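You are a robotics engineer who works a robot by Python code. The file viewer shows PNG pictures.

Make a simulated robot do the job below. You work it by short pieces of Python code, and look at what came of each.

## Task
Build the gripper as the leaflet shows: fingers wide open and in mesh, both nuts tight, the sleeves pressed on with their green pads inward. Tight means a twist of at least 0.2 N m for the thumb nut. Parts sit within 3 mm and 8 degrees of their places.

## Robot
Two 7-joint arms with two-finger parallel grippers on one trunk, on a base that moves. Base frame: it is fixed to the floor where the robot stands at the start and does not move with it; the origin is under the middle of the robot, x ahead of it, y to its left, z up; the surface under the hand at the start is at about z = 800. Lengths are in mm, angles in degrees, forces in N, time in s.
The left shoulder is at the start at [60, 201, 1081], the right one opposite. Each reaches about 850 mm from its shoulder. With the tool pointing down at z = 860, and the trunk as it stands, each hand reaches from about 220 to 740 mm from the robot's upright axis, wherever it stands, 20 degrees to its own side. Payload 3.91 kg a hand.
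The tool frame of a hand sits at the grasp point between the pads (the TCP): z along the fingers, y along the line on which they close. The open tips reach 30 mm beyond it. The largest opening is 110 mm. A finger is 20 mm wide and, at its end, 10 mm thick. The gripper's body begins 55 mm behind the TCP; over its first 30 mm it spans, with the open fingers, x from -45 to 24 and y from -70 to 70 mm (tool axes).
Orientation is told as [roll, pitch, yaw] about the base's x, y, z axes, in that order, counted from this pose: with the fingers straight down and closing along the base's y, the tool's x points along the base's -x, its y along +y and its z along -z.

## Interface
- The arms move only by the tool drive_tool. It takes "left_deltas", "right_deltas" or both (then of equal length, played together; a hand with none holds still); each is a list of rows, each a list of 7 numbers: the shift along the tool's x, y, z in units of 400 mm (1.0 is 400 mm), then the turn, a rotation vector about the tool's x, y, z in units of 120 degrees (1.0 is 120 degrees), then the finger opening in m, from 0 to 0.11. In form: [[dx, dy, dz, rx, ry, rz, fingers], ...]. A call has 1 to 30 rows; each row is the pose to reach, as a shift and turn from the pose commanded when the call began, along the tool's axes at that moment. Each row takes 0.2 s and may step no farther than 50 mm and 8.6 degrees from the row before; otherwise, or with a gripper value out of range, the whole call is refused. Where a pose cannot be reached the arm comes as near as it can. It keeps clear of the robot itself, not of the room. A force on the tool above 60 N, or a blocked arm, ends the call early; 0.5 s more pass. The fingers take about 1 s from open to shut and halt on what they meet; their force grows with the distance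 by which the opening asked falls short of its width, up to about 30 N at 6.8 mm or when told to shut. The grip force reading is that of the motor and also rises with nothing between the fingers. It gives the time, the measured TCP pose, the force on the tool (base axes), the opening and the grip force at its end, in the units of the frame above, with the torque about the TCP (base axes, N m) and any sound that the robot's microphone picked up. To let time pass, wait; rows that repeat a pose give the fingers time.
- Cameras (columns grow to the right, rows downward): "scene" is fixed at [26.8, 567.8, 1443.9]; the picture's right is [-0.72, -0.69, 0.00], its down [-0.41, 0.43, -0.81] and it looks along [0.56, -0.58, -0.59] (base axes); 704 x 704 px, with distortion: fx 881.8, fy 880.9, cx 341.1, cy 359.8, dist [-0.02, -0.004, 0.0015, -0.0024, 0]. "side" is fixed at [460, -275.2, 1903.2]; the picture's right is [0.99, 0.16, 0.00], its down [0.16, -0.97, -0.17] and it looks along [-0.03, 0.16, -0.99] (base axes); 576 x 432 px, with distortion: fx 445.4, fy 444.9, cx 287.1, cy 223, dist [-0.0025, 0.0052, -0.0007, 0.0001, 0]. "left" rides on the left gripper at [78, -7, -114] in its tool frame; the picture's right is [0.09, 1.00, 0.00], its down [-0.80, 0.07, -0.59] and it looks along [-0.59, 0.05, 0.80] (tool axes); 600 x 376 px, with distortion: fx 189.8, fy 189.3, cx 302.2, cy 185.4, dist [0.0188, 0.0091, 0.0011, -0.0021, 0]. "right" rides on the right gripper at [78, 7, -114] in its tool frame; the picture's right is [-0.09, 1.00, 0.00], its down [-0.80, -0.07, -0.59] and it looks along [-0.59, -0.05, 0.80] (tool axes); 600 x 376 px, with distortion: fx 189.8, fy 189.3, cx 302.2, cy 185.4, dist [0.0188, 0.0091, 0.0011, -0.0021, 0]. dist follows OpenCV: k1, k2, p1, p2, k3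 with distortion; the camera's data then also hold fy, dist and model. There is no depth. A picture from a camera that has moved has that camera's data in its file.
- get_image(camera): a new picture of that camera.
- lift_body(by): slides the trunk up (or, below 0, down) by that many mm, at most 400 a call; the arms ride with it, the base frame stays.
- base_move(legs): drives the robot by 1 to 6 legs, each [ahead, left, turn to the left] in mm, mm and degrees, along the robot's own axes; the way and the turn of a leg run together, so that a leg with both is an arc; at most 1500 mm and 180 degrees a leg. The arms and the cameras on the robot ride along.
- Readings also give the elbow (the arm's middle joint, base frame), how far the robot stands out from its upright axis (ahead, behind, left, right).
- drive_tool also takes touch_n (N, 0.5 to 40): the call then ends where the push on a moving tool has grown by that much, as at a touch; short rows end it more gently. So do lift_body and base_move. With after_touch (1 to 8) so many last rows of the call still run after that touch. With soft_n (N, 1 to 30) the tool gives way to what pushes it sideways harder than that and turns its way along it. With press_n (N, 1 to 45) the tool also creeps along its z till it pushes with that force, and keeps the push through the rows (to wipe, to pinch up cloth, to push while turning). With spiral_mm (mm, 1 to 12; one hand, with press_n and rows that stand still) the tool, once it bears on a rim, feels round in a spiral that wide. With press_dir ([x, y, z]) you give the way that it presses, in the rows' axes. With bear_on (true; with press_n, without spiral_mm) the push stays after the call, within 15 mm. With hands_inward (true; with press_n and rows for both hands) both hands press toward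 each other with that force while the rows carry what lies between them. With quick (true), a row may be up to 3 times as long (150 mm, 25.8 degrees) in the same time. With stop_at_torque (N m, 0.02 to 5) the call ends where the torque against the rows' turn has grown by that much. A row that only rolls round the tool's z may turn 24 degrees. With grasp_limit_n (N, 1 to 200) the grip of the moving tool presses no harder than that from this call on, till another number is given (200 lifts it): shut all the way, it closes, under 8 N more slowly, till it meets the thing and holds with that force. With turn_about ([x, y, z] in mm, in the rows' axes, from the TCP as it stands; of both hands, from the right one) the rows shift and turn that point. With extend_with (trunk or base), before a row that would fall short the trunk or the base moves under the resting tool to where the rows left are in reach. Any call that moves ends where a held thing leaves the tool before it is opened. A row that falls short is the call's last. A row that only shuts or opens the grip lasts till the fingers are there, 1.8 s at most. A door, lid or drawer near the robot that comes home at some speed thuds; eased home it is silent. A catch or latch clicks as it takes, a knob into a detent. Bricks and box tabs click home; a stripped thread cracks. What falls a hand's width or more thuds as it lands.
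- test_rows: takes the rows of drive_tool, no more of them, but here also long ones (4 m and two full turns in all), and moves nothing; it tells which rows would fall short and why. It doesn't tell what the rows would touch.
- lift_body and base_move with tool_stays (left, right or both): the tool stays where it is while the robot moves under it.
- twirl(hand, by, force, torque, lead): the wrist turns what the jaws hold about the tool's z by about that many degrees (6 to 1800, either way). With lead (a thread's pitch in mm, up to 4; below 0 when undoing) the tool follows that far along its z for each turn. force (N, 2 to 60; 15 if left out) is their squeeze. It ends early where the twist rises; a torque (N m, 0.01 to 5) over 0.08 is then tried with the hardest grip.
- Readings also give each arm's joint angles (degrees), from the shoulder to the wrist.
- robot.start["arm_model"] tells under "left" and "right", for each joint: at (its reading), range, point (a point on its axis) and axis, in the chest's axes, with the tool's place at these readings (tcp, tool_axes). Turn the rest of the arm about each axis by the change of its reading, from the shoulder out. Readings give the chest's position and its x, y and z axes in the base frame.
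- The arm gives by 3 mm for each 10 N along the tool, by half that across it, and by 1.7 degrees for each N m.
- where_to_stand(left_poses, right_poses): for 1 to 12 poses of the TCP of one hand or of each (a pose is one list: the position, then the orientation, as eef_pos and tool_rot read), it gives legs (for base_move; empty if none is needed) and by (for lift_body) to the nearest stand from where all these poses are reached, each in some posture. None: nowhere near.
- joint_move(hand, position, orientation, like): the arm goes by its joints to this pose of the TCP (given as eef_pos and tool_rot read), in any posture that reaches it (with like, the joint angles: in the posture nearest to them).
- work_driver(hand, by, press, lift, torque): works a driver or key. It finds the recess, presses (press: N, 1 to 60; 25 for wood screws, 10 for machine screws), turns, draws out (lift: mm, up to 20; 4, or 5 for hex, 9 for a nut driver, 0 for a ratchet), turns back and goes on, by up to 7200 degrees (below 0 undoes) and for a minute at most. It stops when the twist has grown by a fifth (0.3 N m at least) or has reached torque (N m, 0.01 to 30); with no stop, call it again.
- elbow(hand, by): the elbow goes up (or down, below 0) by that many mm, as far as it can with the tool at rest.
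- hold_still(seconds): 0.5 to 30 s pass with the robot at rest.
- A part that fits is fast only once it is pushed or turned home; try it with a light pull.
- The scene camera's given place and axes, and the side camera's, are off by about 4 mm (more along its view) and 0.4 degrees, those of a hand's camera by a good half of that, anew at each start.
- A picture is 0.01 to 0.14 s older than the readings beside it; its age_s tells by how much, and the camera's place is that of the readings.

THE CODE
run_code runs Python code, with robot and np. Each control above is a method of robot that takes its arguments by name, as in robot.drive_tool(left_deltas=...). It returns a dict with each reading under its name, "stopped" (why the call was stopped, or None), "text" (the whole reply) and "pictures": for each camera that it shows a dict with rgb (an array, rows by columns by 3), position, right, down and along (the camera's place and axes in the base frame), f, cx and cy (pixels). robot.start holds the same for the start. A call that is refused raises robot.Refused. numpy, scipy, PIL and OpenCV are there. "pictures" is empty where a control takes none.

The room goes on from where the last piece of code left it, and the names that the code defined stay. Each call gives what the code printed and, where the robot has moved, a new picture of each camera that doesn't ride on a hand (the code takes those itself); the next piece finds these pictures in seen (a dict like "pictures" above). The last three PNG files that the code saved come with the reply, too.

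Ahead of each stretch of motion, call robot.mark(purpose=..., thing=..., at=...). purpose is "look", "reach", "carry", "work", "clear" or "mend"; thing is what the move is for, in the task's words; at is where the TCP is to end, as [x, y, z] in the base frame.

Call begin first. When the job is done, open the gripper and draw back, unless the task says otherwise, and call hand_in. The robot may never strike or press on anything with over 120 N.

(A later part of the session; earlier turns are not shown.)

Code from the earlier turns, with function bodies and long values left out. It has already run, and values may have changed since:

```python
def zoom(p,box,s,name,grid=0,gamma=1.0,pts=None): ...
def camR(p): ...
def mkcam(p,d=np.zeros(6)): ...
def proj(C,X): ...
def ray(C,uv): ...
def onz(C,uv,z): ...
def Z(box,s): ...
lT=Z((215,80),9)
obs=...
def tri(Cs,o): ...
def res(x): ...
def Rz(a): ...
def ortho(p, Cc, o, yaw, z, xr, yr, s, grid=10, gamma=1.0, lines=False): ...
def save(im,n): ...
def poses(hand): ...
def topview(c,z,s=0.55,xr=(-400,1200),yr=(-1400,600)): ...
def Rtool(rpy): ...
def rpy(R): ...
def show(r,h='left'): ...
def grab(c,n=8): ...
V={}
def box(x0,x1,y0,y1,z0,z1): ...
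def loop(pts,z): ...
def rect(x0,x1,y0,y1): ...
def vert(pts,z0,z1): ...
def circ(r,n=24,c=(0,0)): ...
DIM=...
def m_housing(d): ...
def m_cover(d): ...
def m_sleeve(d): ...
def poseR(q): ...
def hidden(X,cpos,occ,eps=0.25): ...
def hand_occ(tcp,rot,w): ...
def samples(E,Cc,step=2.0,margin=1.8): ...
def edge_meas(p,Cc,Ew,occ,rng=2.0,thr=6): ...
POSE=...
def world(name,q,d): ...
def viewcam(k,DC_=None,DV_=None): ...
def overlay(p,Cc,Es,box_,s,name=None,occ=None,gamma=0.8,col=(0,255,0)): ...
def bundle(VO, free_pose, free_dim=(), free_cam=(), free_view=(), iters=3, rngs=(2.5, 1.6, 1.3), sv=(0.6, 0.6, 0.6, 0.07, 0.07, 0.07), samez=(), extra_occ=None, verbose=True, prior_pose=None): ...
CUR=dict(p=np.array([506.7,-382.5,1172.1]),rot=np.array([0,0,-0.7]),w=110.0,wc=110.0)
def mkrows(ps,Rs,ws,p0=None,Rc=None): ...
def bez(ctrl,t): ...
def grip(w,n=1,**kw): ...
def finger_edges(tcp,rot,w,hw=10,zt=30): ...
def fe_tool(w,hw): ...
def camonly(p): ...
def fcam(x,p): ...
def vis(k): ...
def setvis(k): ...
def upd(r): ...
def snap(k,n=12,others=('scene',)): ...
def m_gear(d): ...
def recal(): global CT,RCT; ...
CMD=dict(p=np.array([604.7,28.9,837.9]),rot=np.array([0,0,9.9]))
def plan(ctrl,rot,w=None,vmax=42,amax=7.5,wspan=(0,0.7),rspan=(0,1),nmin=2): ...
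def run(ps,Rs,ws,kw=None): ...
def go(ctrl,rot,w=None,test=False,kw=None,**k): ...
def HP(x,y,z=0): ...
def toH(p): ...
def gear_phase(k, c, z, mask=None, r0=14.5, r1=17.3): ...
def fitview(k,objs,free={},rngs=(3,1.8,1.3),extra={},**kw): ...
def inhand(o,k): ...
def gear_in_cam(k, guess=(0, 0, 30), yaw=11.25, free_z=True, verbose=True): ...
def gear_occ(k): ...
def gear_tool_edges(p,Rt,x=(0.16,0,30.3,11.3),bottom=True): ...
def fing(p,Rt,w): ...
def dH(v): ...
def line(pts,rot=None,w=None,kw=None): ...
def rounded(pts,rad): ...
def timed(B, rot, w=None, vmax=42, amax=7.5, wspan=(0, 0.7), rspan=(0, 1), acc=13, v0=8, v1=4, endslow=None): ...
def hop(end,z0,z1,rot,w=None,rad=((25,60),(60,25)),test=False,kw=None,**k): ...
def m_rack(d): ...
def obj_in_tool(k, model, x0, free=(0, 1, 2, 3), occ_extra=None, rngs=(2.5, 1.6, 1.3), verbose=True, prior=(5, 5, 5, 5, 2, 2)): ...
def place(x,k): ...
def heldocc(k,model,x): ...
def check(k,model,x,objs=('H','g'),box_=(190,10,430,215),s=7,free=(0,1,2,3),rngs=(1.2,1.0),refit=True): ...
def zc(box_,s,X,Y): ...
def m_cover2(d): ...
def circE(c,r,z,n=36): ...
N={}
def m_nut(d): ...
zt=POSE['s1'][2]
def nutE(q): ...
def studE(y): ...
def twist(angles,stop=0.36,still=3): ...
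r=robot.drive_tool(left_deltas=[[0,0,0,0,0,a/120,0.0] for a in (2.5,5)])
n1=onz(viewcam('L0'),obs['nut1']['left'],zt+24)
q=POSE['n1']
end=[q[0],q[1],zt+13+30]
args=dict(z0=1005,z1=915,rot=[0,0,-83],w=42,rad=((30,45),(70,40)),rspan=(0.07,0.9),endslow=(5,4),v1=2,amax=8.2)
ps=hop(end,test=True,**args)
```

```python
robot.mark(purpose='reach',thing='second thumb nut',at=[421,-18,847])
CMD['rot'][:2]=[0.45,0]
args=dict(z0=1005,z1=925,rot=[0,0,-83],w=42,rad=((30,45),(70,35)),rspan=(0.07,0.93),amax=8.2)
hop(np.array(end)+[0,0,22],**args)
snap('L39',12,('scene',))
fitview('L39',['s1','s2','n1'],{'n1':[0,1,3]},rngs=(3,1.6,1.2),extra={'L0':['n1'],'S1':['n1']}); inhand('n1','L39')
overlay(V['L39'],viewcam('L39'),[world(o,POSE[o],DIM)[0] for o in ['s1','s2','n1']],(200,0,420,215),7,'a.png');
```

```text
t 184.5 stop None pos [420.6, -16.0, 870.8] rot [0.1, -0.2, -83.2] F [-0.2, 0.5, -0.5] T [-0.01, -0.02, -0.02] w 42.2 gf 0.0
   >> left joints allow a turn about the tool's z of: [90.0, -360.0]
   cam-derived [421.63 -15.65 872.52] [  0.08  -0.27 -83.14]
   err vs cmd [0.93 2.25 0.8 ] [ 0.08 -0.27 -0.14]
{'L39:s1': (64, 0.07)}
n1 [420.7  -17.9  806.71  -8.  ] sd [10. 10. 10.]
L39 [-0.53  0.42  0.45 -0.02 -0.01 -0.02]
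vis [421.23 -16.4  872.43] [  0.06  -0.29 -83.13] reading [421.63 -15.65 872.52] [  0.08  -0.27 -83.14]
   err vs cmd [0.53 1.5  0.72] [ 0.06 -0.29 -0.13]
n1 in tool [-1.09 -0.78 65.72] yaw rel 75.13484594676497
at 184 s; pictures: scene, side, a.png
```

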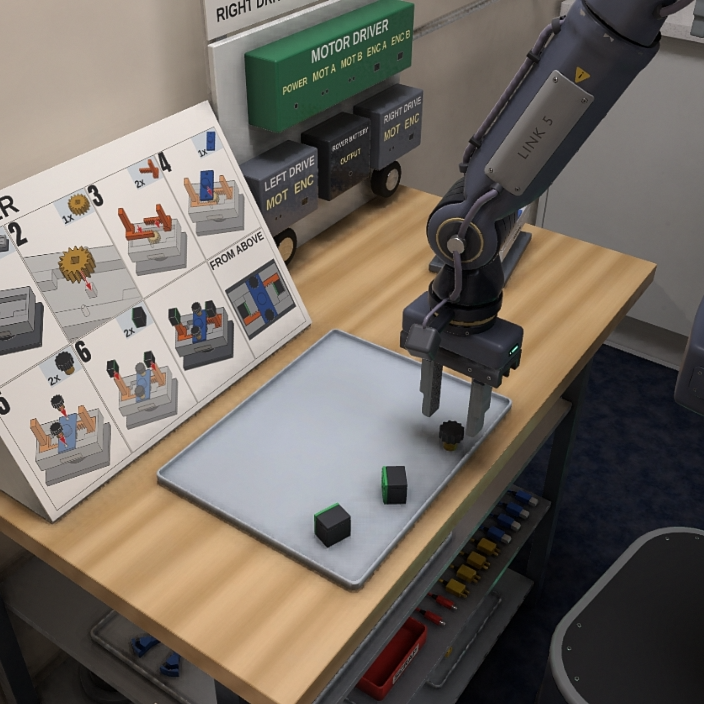

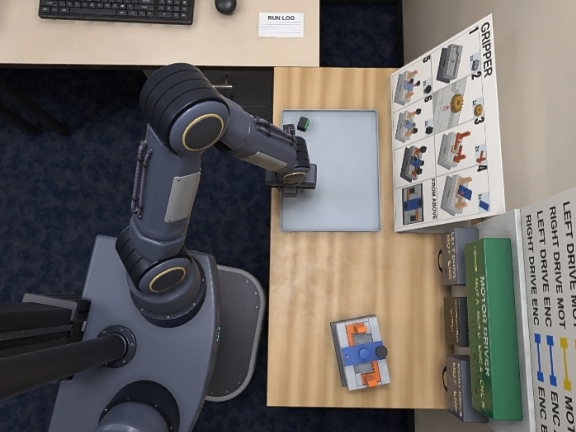

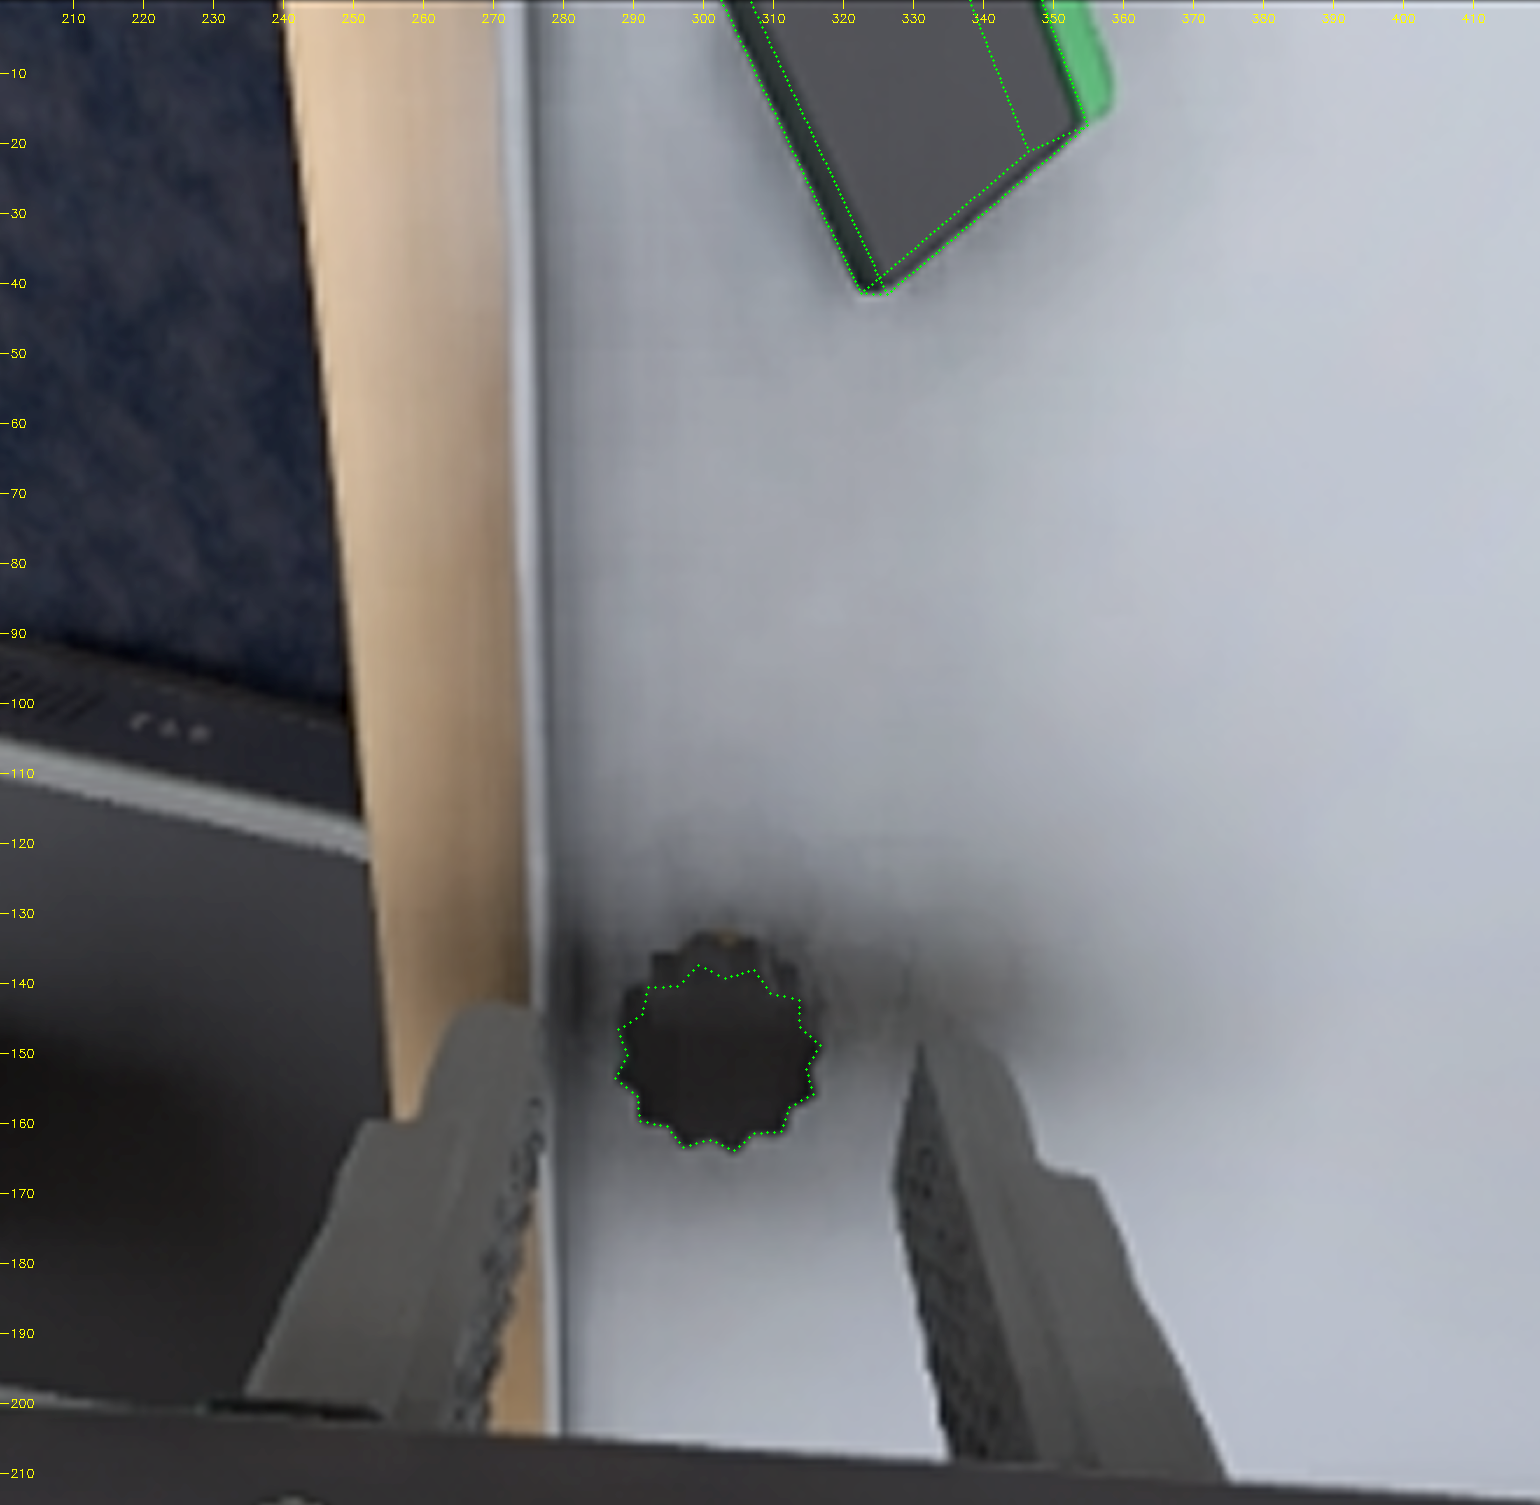

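```python
rim=tri({k:viewcam(k) for k in ['S1','L0','L1']},dict(S1=np.array([510.3,402.5]),L0=lT(72,165),L1=Z((0,0),3)(1321,126))); print('rim top',rim)
assert rim[2]<817.5
CMD['p']=CMD['p']+[0.3,0.9,0.5]; CMD['rot']=CMD['rot']+[0,-0.15,0]
go([[420.7,-17.9,862],[420.7,-17.9,zt+43]],[0,0,-83],35,vmax=8)
snap('L40',12,('scene',))
fitview('L40',['s1','n1']); inhand('n1','L40')
x_=obj_in_tool('L40',m_nut,[0,0,43,75],free=(0,1,3),rngs=(1.3,1.0))
overlay(V['L40'],viewcam('L40'),[world(o,POSE[o],DIM)[0] for o in ['s1','n1']],(255,120,355,200),12,'a.png',gamma=0.6);
```

```text
rim top [ 413.57 -118.7   810.91]
t 185.6 stop None pos [420.7, -16.5, 847.1] rot [0.2, -0.1, -83.2] F [-0.2, 0.7, -0.3] T [-0.02, 0.01, 0.0] w 35.1 gf 0.0
   >> left joints allow a turn about the tool's z of: [100.0, -360.0]
   cam-derived [420.52 -17.14 849.37] [  0.24  -0.22 -83.24]
   err vs cmd [-0.18  0.76 -0.35] [ 0.24 -0.22 -0.24]
{'L40:s1': (54, 0.12), 'L40:n1': (14, 0.38)}
L40 [ 0.27  0.33  0.07 -0.01  0.01  0.01]
vis [420.86 -17.39 849.52] [  0.25  -0.23 -83.24] reading [420.52 -17.14 849.37] [  0.24  -0.22 -83.24]
   err vs cmd [ 0.16  0.51 -0.2 ] [ 0.25 -0.23 -0.24]
n1 in tool [-0.32 -0.41 42.8 ] yaw rel 75.23778033187558
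L40 in tool [-0.5   0.04 43.   74.32  0.    0.  ] sd [0.12 0.15 0.87] 18 1.9
at 186 s; pictures: scene, side, a.png
```

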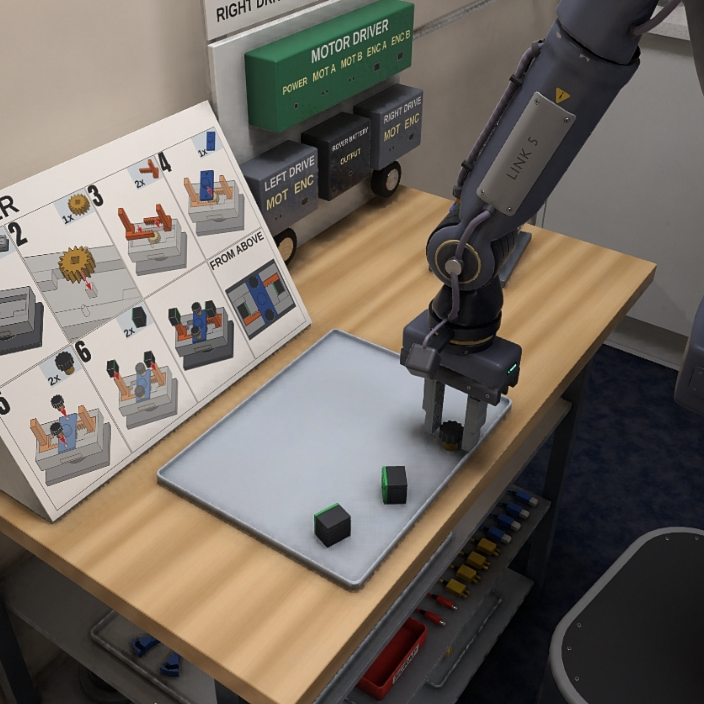

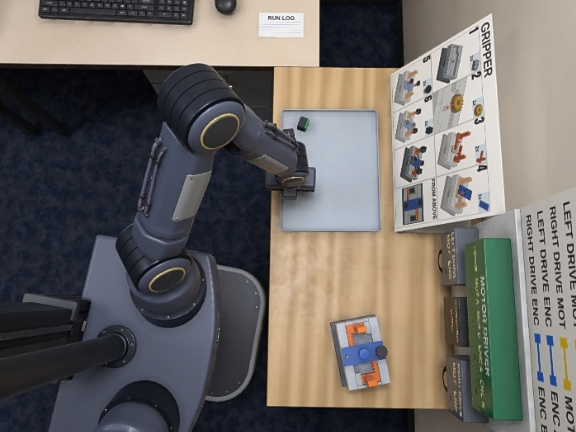

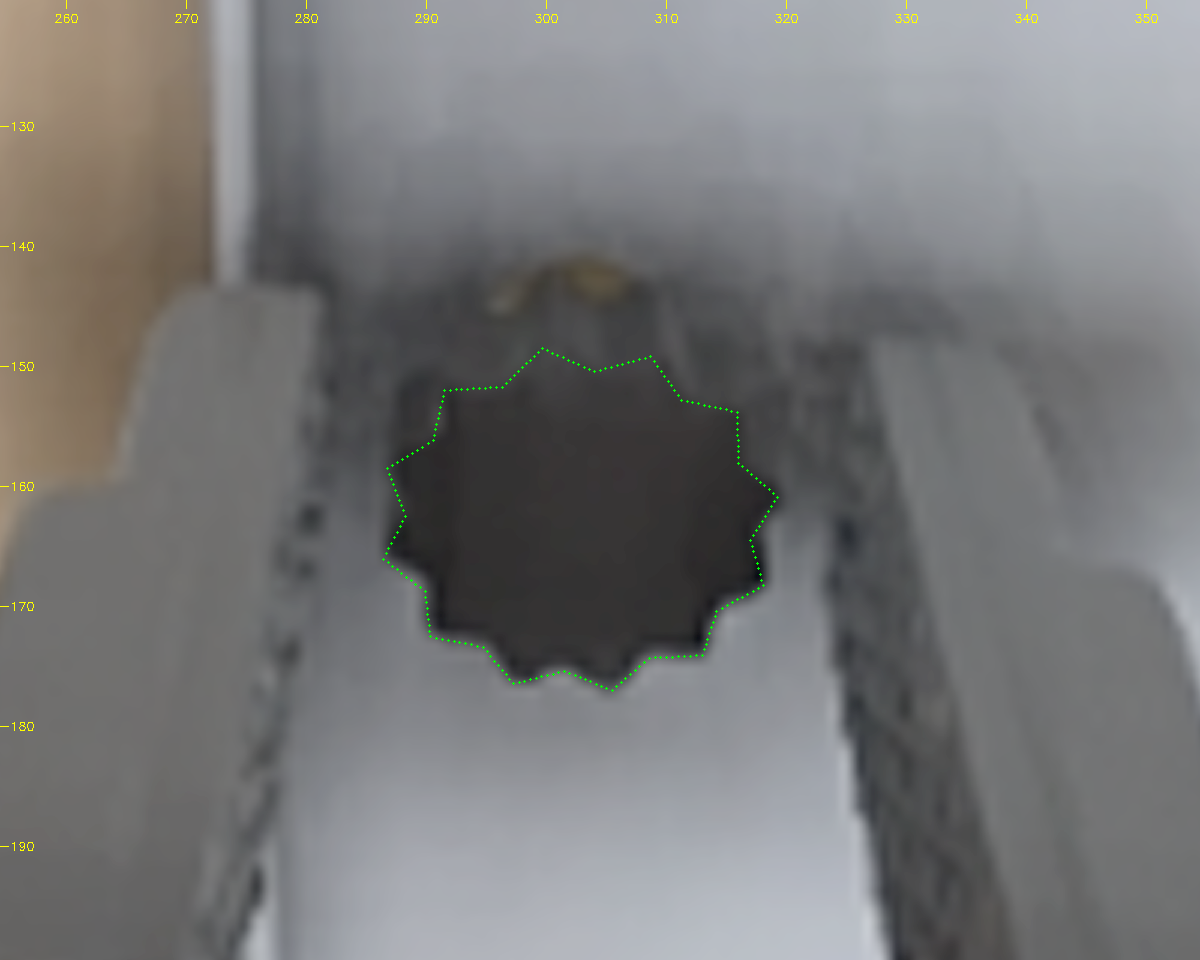

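```python
grip(0)
assert 20<CUR['w']<28
snap('L41',12,())
xN=obj_in_tool('L41',m_nut,[-0.3,0,43,75],free=(0,1,3),rngs=(1.3,1.0))
robot.mark(purpose='carry',thing='second thumb nut',at=[607,-387,920])
yw=19.3
end=HP(0,-37.0,11.7+4)-Rtool([0,0,yw])@np.r_[-0.2,0,43.0]; print(toH(end),yw)
CMD['rot'][:2]=[0.12,-0.1]
args=dict(z0=915,z1=958,rot=[0,0,yw],rad=((40,70),(55,20)),rspan=(0.04,0.8),vmax=36,endslow=(6,4),v1=2,amax=8)
ps=hop(end,test=True,**args); print(np.c_[[toH(p)-[0,0,43] for p in ps],ps[:,3]])
hop(end,**args)
snap('L42',16,('scene',))
POSE['rB']=np.r_[HP(-56.5,0.3,-11.9),POSE['H'][3]+179.8]
xN=np.array([-0.2,0,43.0,75,0,0])
_,q=check('L42',m_nut,xN,objs=('H','rA','rB','cov'),box_=(180,90,430,215),s=7,refit=False)
overlay(V['L42sc'],viewcam('L42sc'),nutE(q)+studE(-37.0),(490,175,540,225),22,'b.png');
```

```text
t 186.4 stop None pos [420.0, -17.4, 847.8] rot [0.1, -0.1, -83.2] F [0.3, 0.7, -0.1] T [0.0, 0.0, 0.0] w 24.1 gf 29.8
   >> left joints allow a turn about the tool's z of: [100.0, -360.0]
   cam-derived [419.88 -16.78 849.78] [  0.16  -0.23 -83.23]
L41 in tool [-0.67  0.05 43.   74.49  0.    0.  ] sd [0.15 0.34 1.33] 8 0.6
[ -0.  -37.2  58.7] 19.3
20 every row is in reach
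[[-409.86  -90.06  -50.96  -83.  ]
 [-406.83  -89.67  -24.57  -78.12]
 [-384.54  -86.8    -3.45  -70.23]
 [-357.44  -83.3     4.97  -62.35]
 [-330.96  -79.89    8.41  -54.47]
 [-305.47  -76.6    11.08  -46.59]
 [-280.61  -73.39   13.69  -38.71]
 [-256.02  -70.22   16.27  -30.82]
 [-231.39  -67.04   18.85  -22.94]
 [-206.4   -63.82   21.47  -15.06]
 [-180.68  -60.5    24.17   -7.18]
 [-153.74  -57.03   27.      0.71]
 [-124.86  -53.3    30.03    8.59]
 [ -92.73  -49.16   33.4    16.47]
 [ -57.8   -44.65   37.06   19.3 ]
 [ -27.79  -40.78   38.59   19.3 ]
 [  -7.09  -38.11   34.23   19.3 ]
 [  -0.07  -37.21   24.41   19.3 ]
 [  -0.    -37.2    19.42   19.3 ]
 [  -0.    -37.2    15.7    19.3 ]]
t 190.8 stop None pos [605.1, -386.1, 926.3] rot [0.0, -0.1, 19.0] F [-0.8, -0.8, -0.2] T [0.0, -0.02, -0.01] w 24.1 gf 29.6
   >> left joints allow a turn about the tool's z of: [260.0, -180.0]
   cam-derived [ 605.37 -388.61  928.05] [ 0.15 -0.13 19.  ]
   err vs cmd [-1.01 -1.51 -2.53] [ 0.15 -0.13 -0.3 ]
{'L42:H': (231, 0.17), 'L42:rA': (22, 0.11), 'L42:rB': (21, 0.74), 'L42:cov': (9, 0.25)}
L42 [ 0.47  0.78 -0.34 -0.03  0.01  0.06]
vis [ 605.61 -387.95  928.83] [ 0.2  -0.16 18.96] reading [ 605.37 -388.61  928.05] [ 0.15 -0.13 19.  ]
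   err vs cmd [-0.77 -0.85 -1.74] [ 0.2  -0.16 -0.34]
PART in housing frame [  0.4  -37.88  13.96] yaw 164.6114099410521 tilt [-0.11 -0.23] | CMD in H [ -0.  -37.2  58.7] tcp in H [  0.55 -38.21  56.96]
at 191 s; pictures: scene, side, a.png, b.png
```

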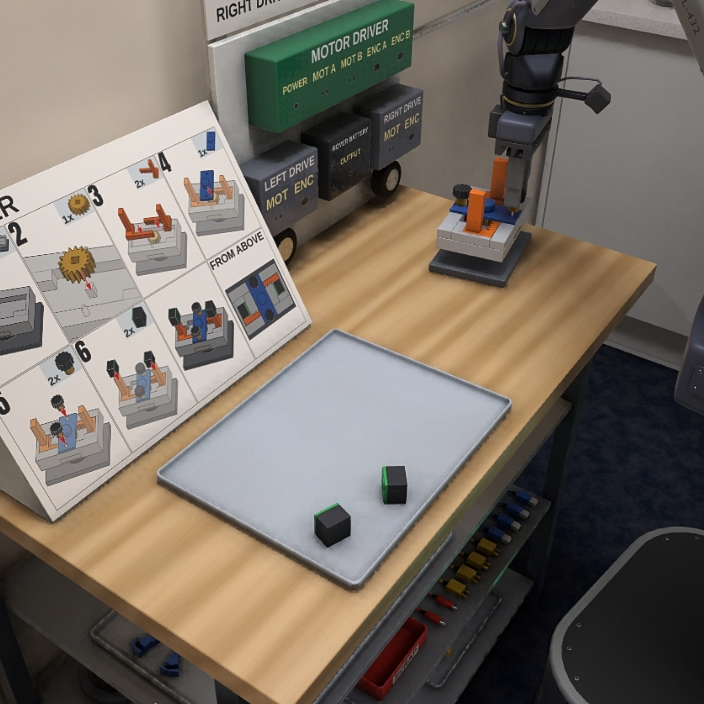

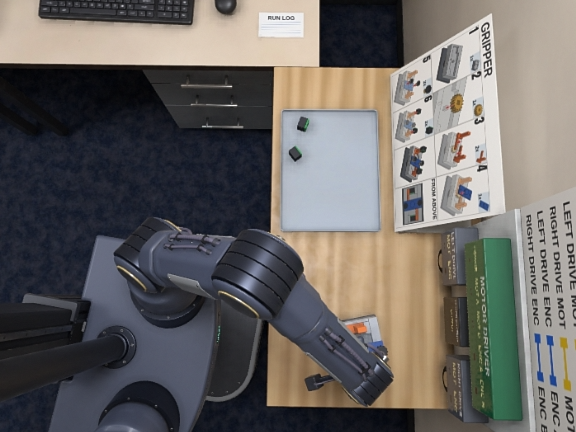

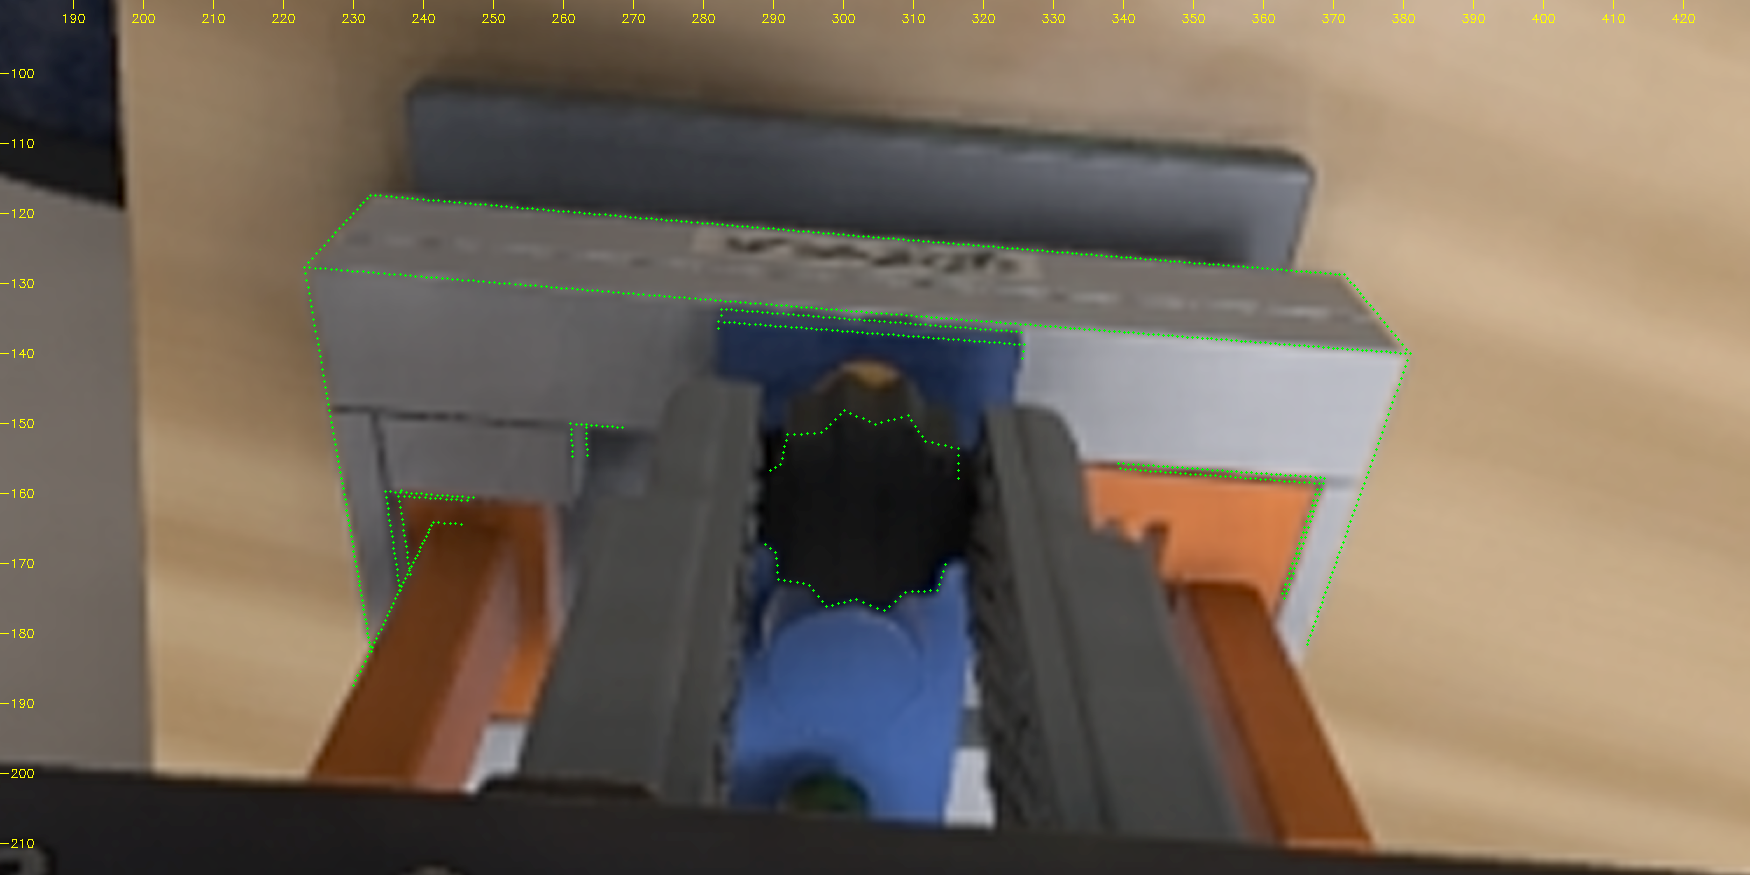

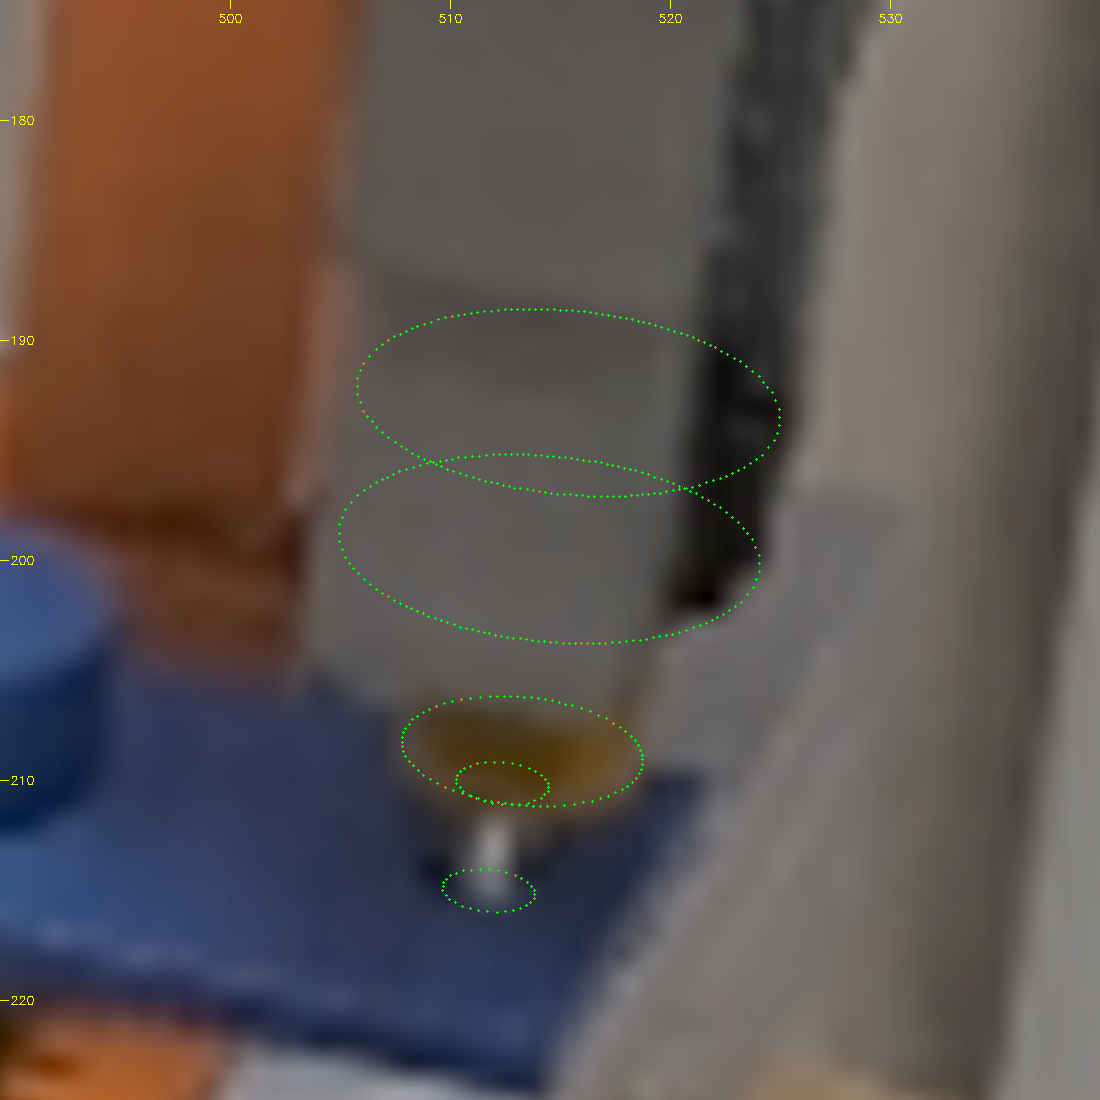

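```python
b=CMD['p']+dH([-0.3,0.9,0])
line([b+[0,0,-z] for z in [0.4,1.2,2.2,3.2,4.2,5.2,6.2,7.2,8.2]],rot=CMD['rot']+[-0.1,0.1,0],kw=dict(touch_n=3))
snap('L43',16,('scene',))
_,q=check('L43',m_nut,xN,objs=('H','rA','rB','cov'),box_=(180,90,430,215),s=7,refit=False)
overlay(V['L43sc'],viewcam('L43sc'),nutE(q)+studE(-37.0),(490,175,540,225),22,'b.png');
```

```text
t 192.5 stop stopped in row 6 (left hand): the force on the tool changed by as much as was asked; the commanded pose now lies on the row's line, as far along as the tool got pos [607.4, -387.3, 923.5] rot [0.0, 0.0, 19.0] F [-0.5, -0.7, -1.9] T [0.01, 0.04, -0.01] w 24.1 gf 29.8
   >> left joints allow a turn about the tool's z of: [260.0, -180.0]
   >> stopped in row 6 (left hand): the force on the tool changed by as much as was asked; the commanded pose now lies on the row's line, as far along as the tool got
   cam-derived [ 605.52 -389.21  925.07] [ 0.06 -0.01 18.95]
   CMD reset to measured
{'L43:H': (234, 0.16), 'L43:rA': (21, 0.27), 'L43:rB': (22, 0.84), 'L43:cov': (40, 0.27)}
L43 [ 1.15  1.23  0.64 -0.04  0.04  0.13]
vis [ 606.34 -387.46  925.34] [ 0.18 -0.04 18.87] reading [ 605.52 -389.21  925.07] [ 0.06 -0.01 18.95]
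   err vs cmd [0.81 1.74 0.27] [ 0.11 -0.03 -0.08]
PART in housing frame [  0.2  -37.13  10.47] yaw 164.52125797776682 tilt [ 0.01 -0.18] | CMD in H [  1.71 -38.7   53.2 ] tcp in H [  0.33 -37.36  53.47]
at 192 s; pictures: scene, side, a.png, b.png
```

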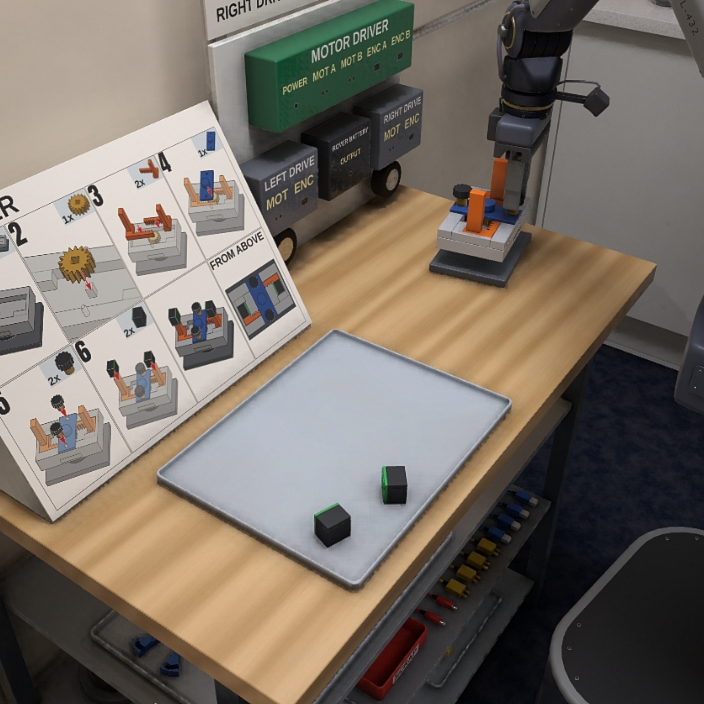

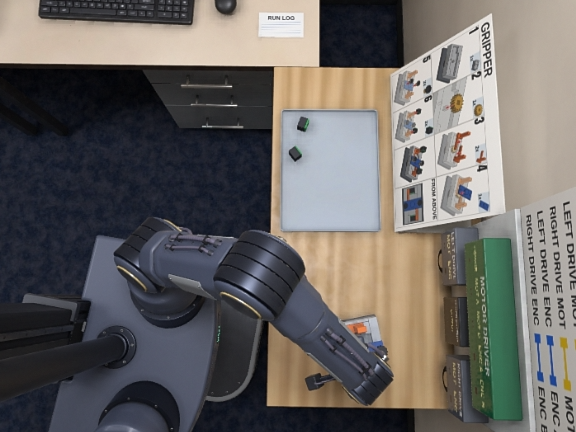

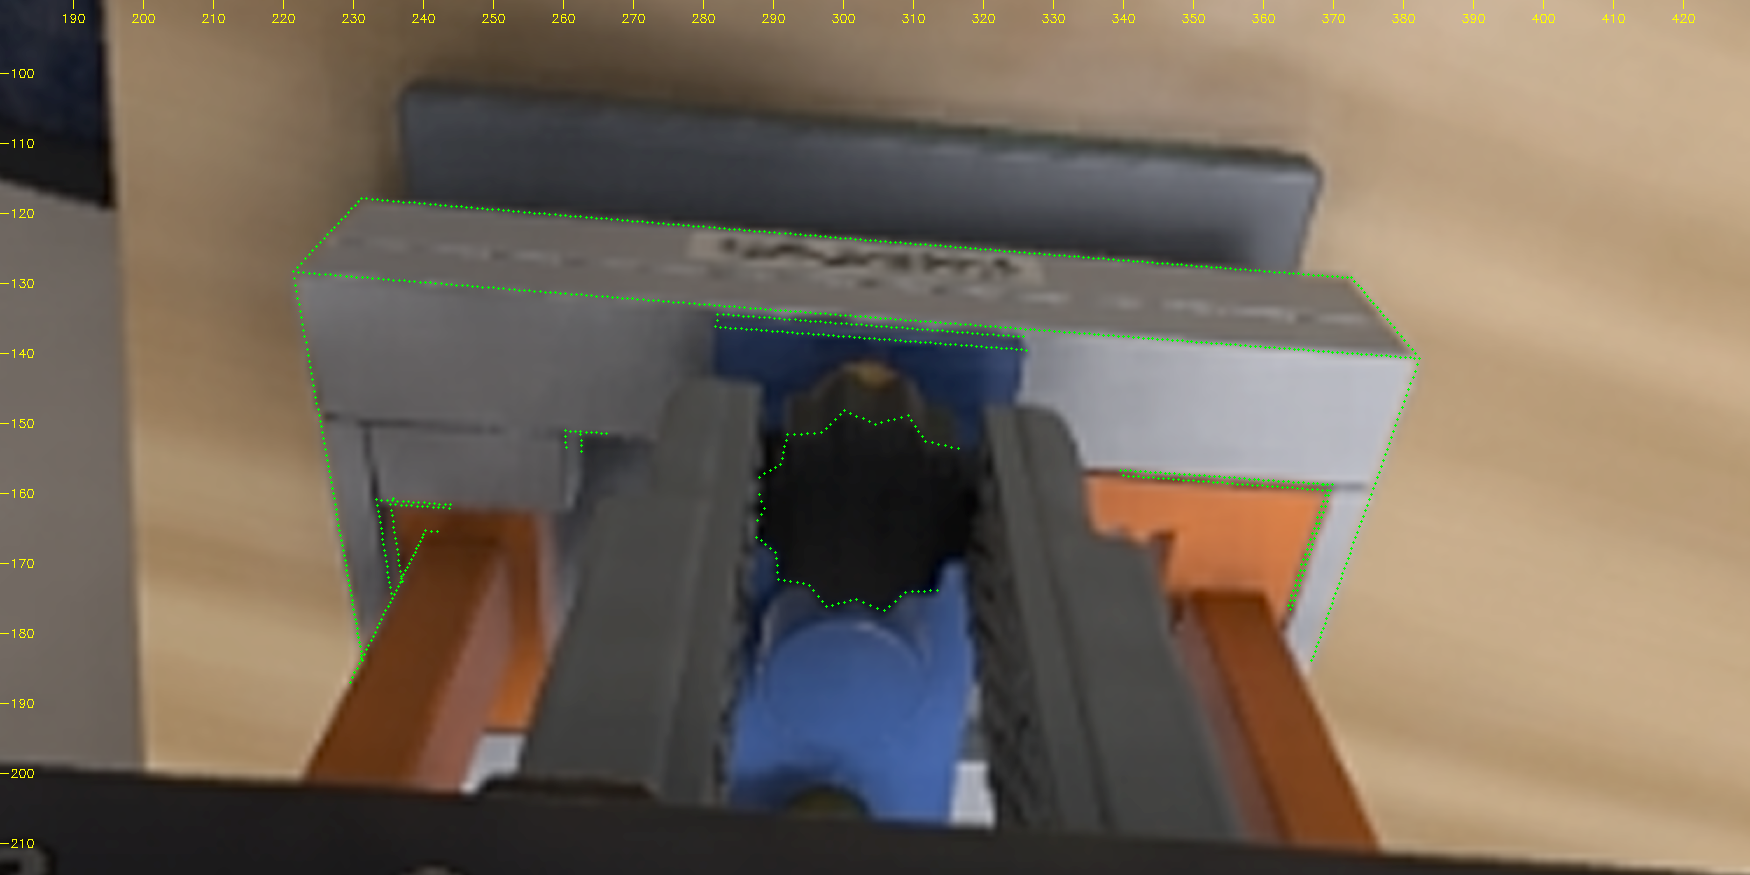

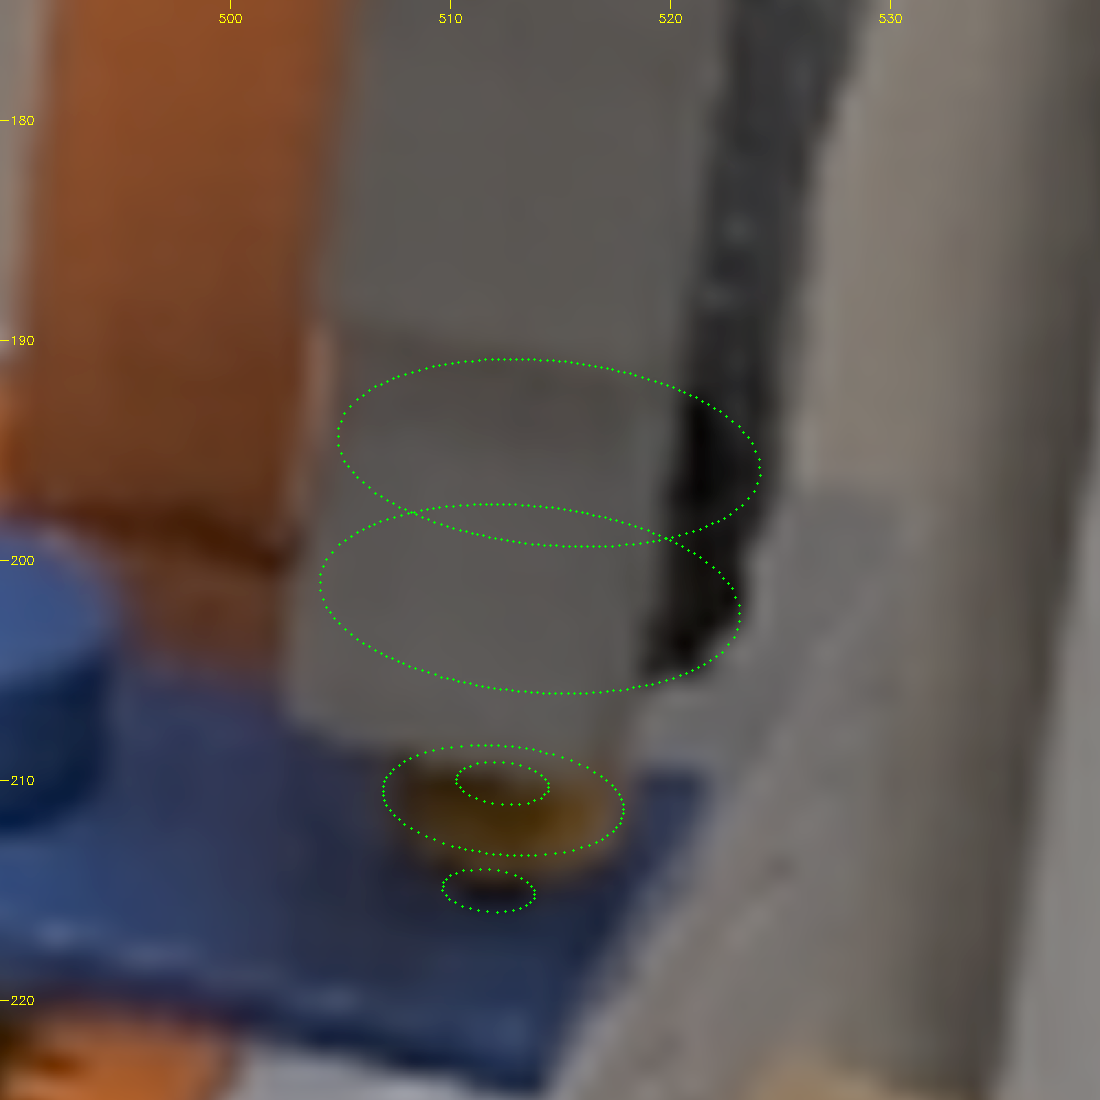

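```python
robot.mark(purpose='work',thing='second thumb nut',at=[607,-387,918])
r=robot.twirl(hand='left',by=1800,force=22,torque=0.4,lead=1.0)
upd(r); print(r['left_joint angles'])
CMD.update(p=CUR['p'].copy(),rot=CUR['rot'].copy()); CUR['wc']=CUR['w']
snap('L44',16,('scene','right'))
fitview('L44',['H','rA','rB','cov']); print('tcp in H',toH(CUR['p']))
qn=HP(0,-37,5.3); qf=HP(0,37.1,5.3)
a=overlay(V['L44sc'],viewcam('L44sc'),nutE(qn)+nutE(qf),(440,170,540,230),15)
save(np.vstack([a,zoom(V['L44sc'],(440,170,540,230),15,None,10,0.7)]),'a.png')
overlay(V['L44'],viewcam('L44'),nutE(qn)+nutE(qf)+[world(o,POSE[o],DIM)[0] for o in ['cov']]+[world('H',POSE['H'],DIM)[0][:4]],(180,20,430,215),7,'b.png');
```

```text
t 252.0 stop None pos [606.5, -385.2, 921.3] rot [-0.3, 0.4, 139.3] F [0.0, -0.6, 0.4] T [0.03, -0.01, 0.03] w 38.5 gf 0.1
   >> fingers rolled: 1140.0
   >> strokes: 7
   cam-derived [ 609.39 -387.32  924.97] [ -0.28   0.41 139.36]
[3.7, 50.3, 33.9, 96.6, -53.2, 60.6, -162.3]
{'L44:H': (291, 0.29), 'L44:rA': (124, 0.3), 'L44:rB': (10, 0.58), 'L44:cov': (42, 0.2)}
L44 [ 0.99  0.56  2.2  -0.12 -0.03  0.14]
vis [ 607.24 -386.92  923.68] [ -0.21   0.29 139.24] reading [ 609.39 -387.32  924.97] [ -0.28   0.41 139.36]
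   err vs cmd [-2.16  0.41 -1.29] [ 0.07 -0.12 -0.13]
tcp in H [  0.11 -36.33  51.8 ]
at 252 s; pictures: scene, side, a.png, b.png
```

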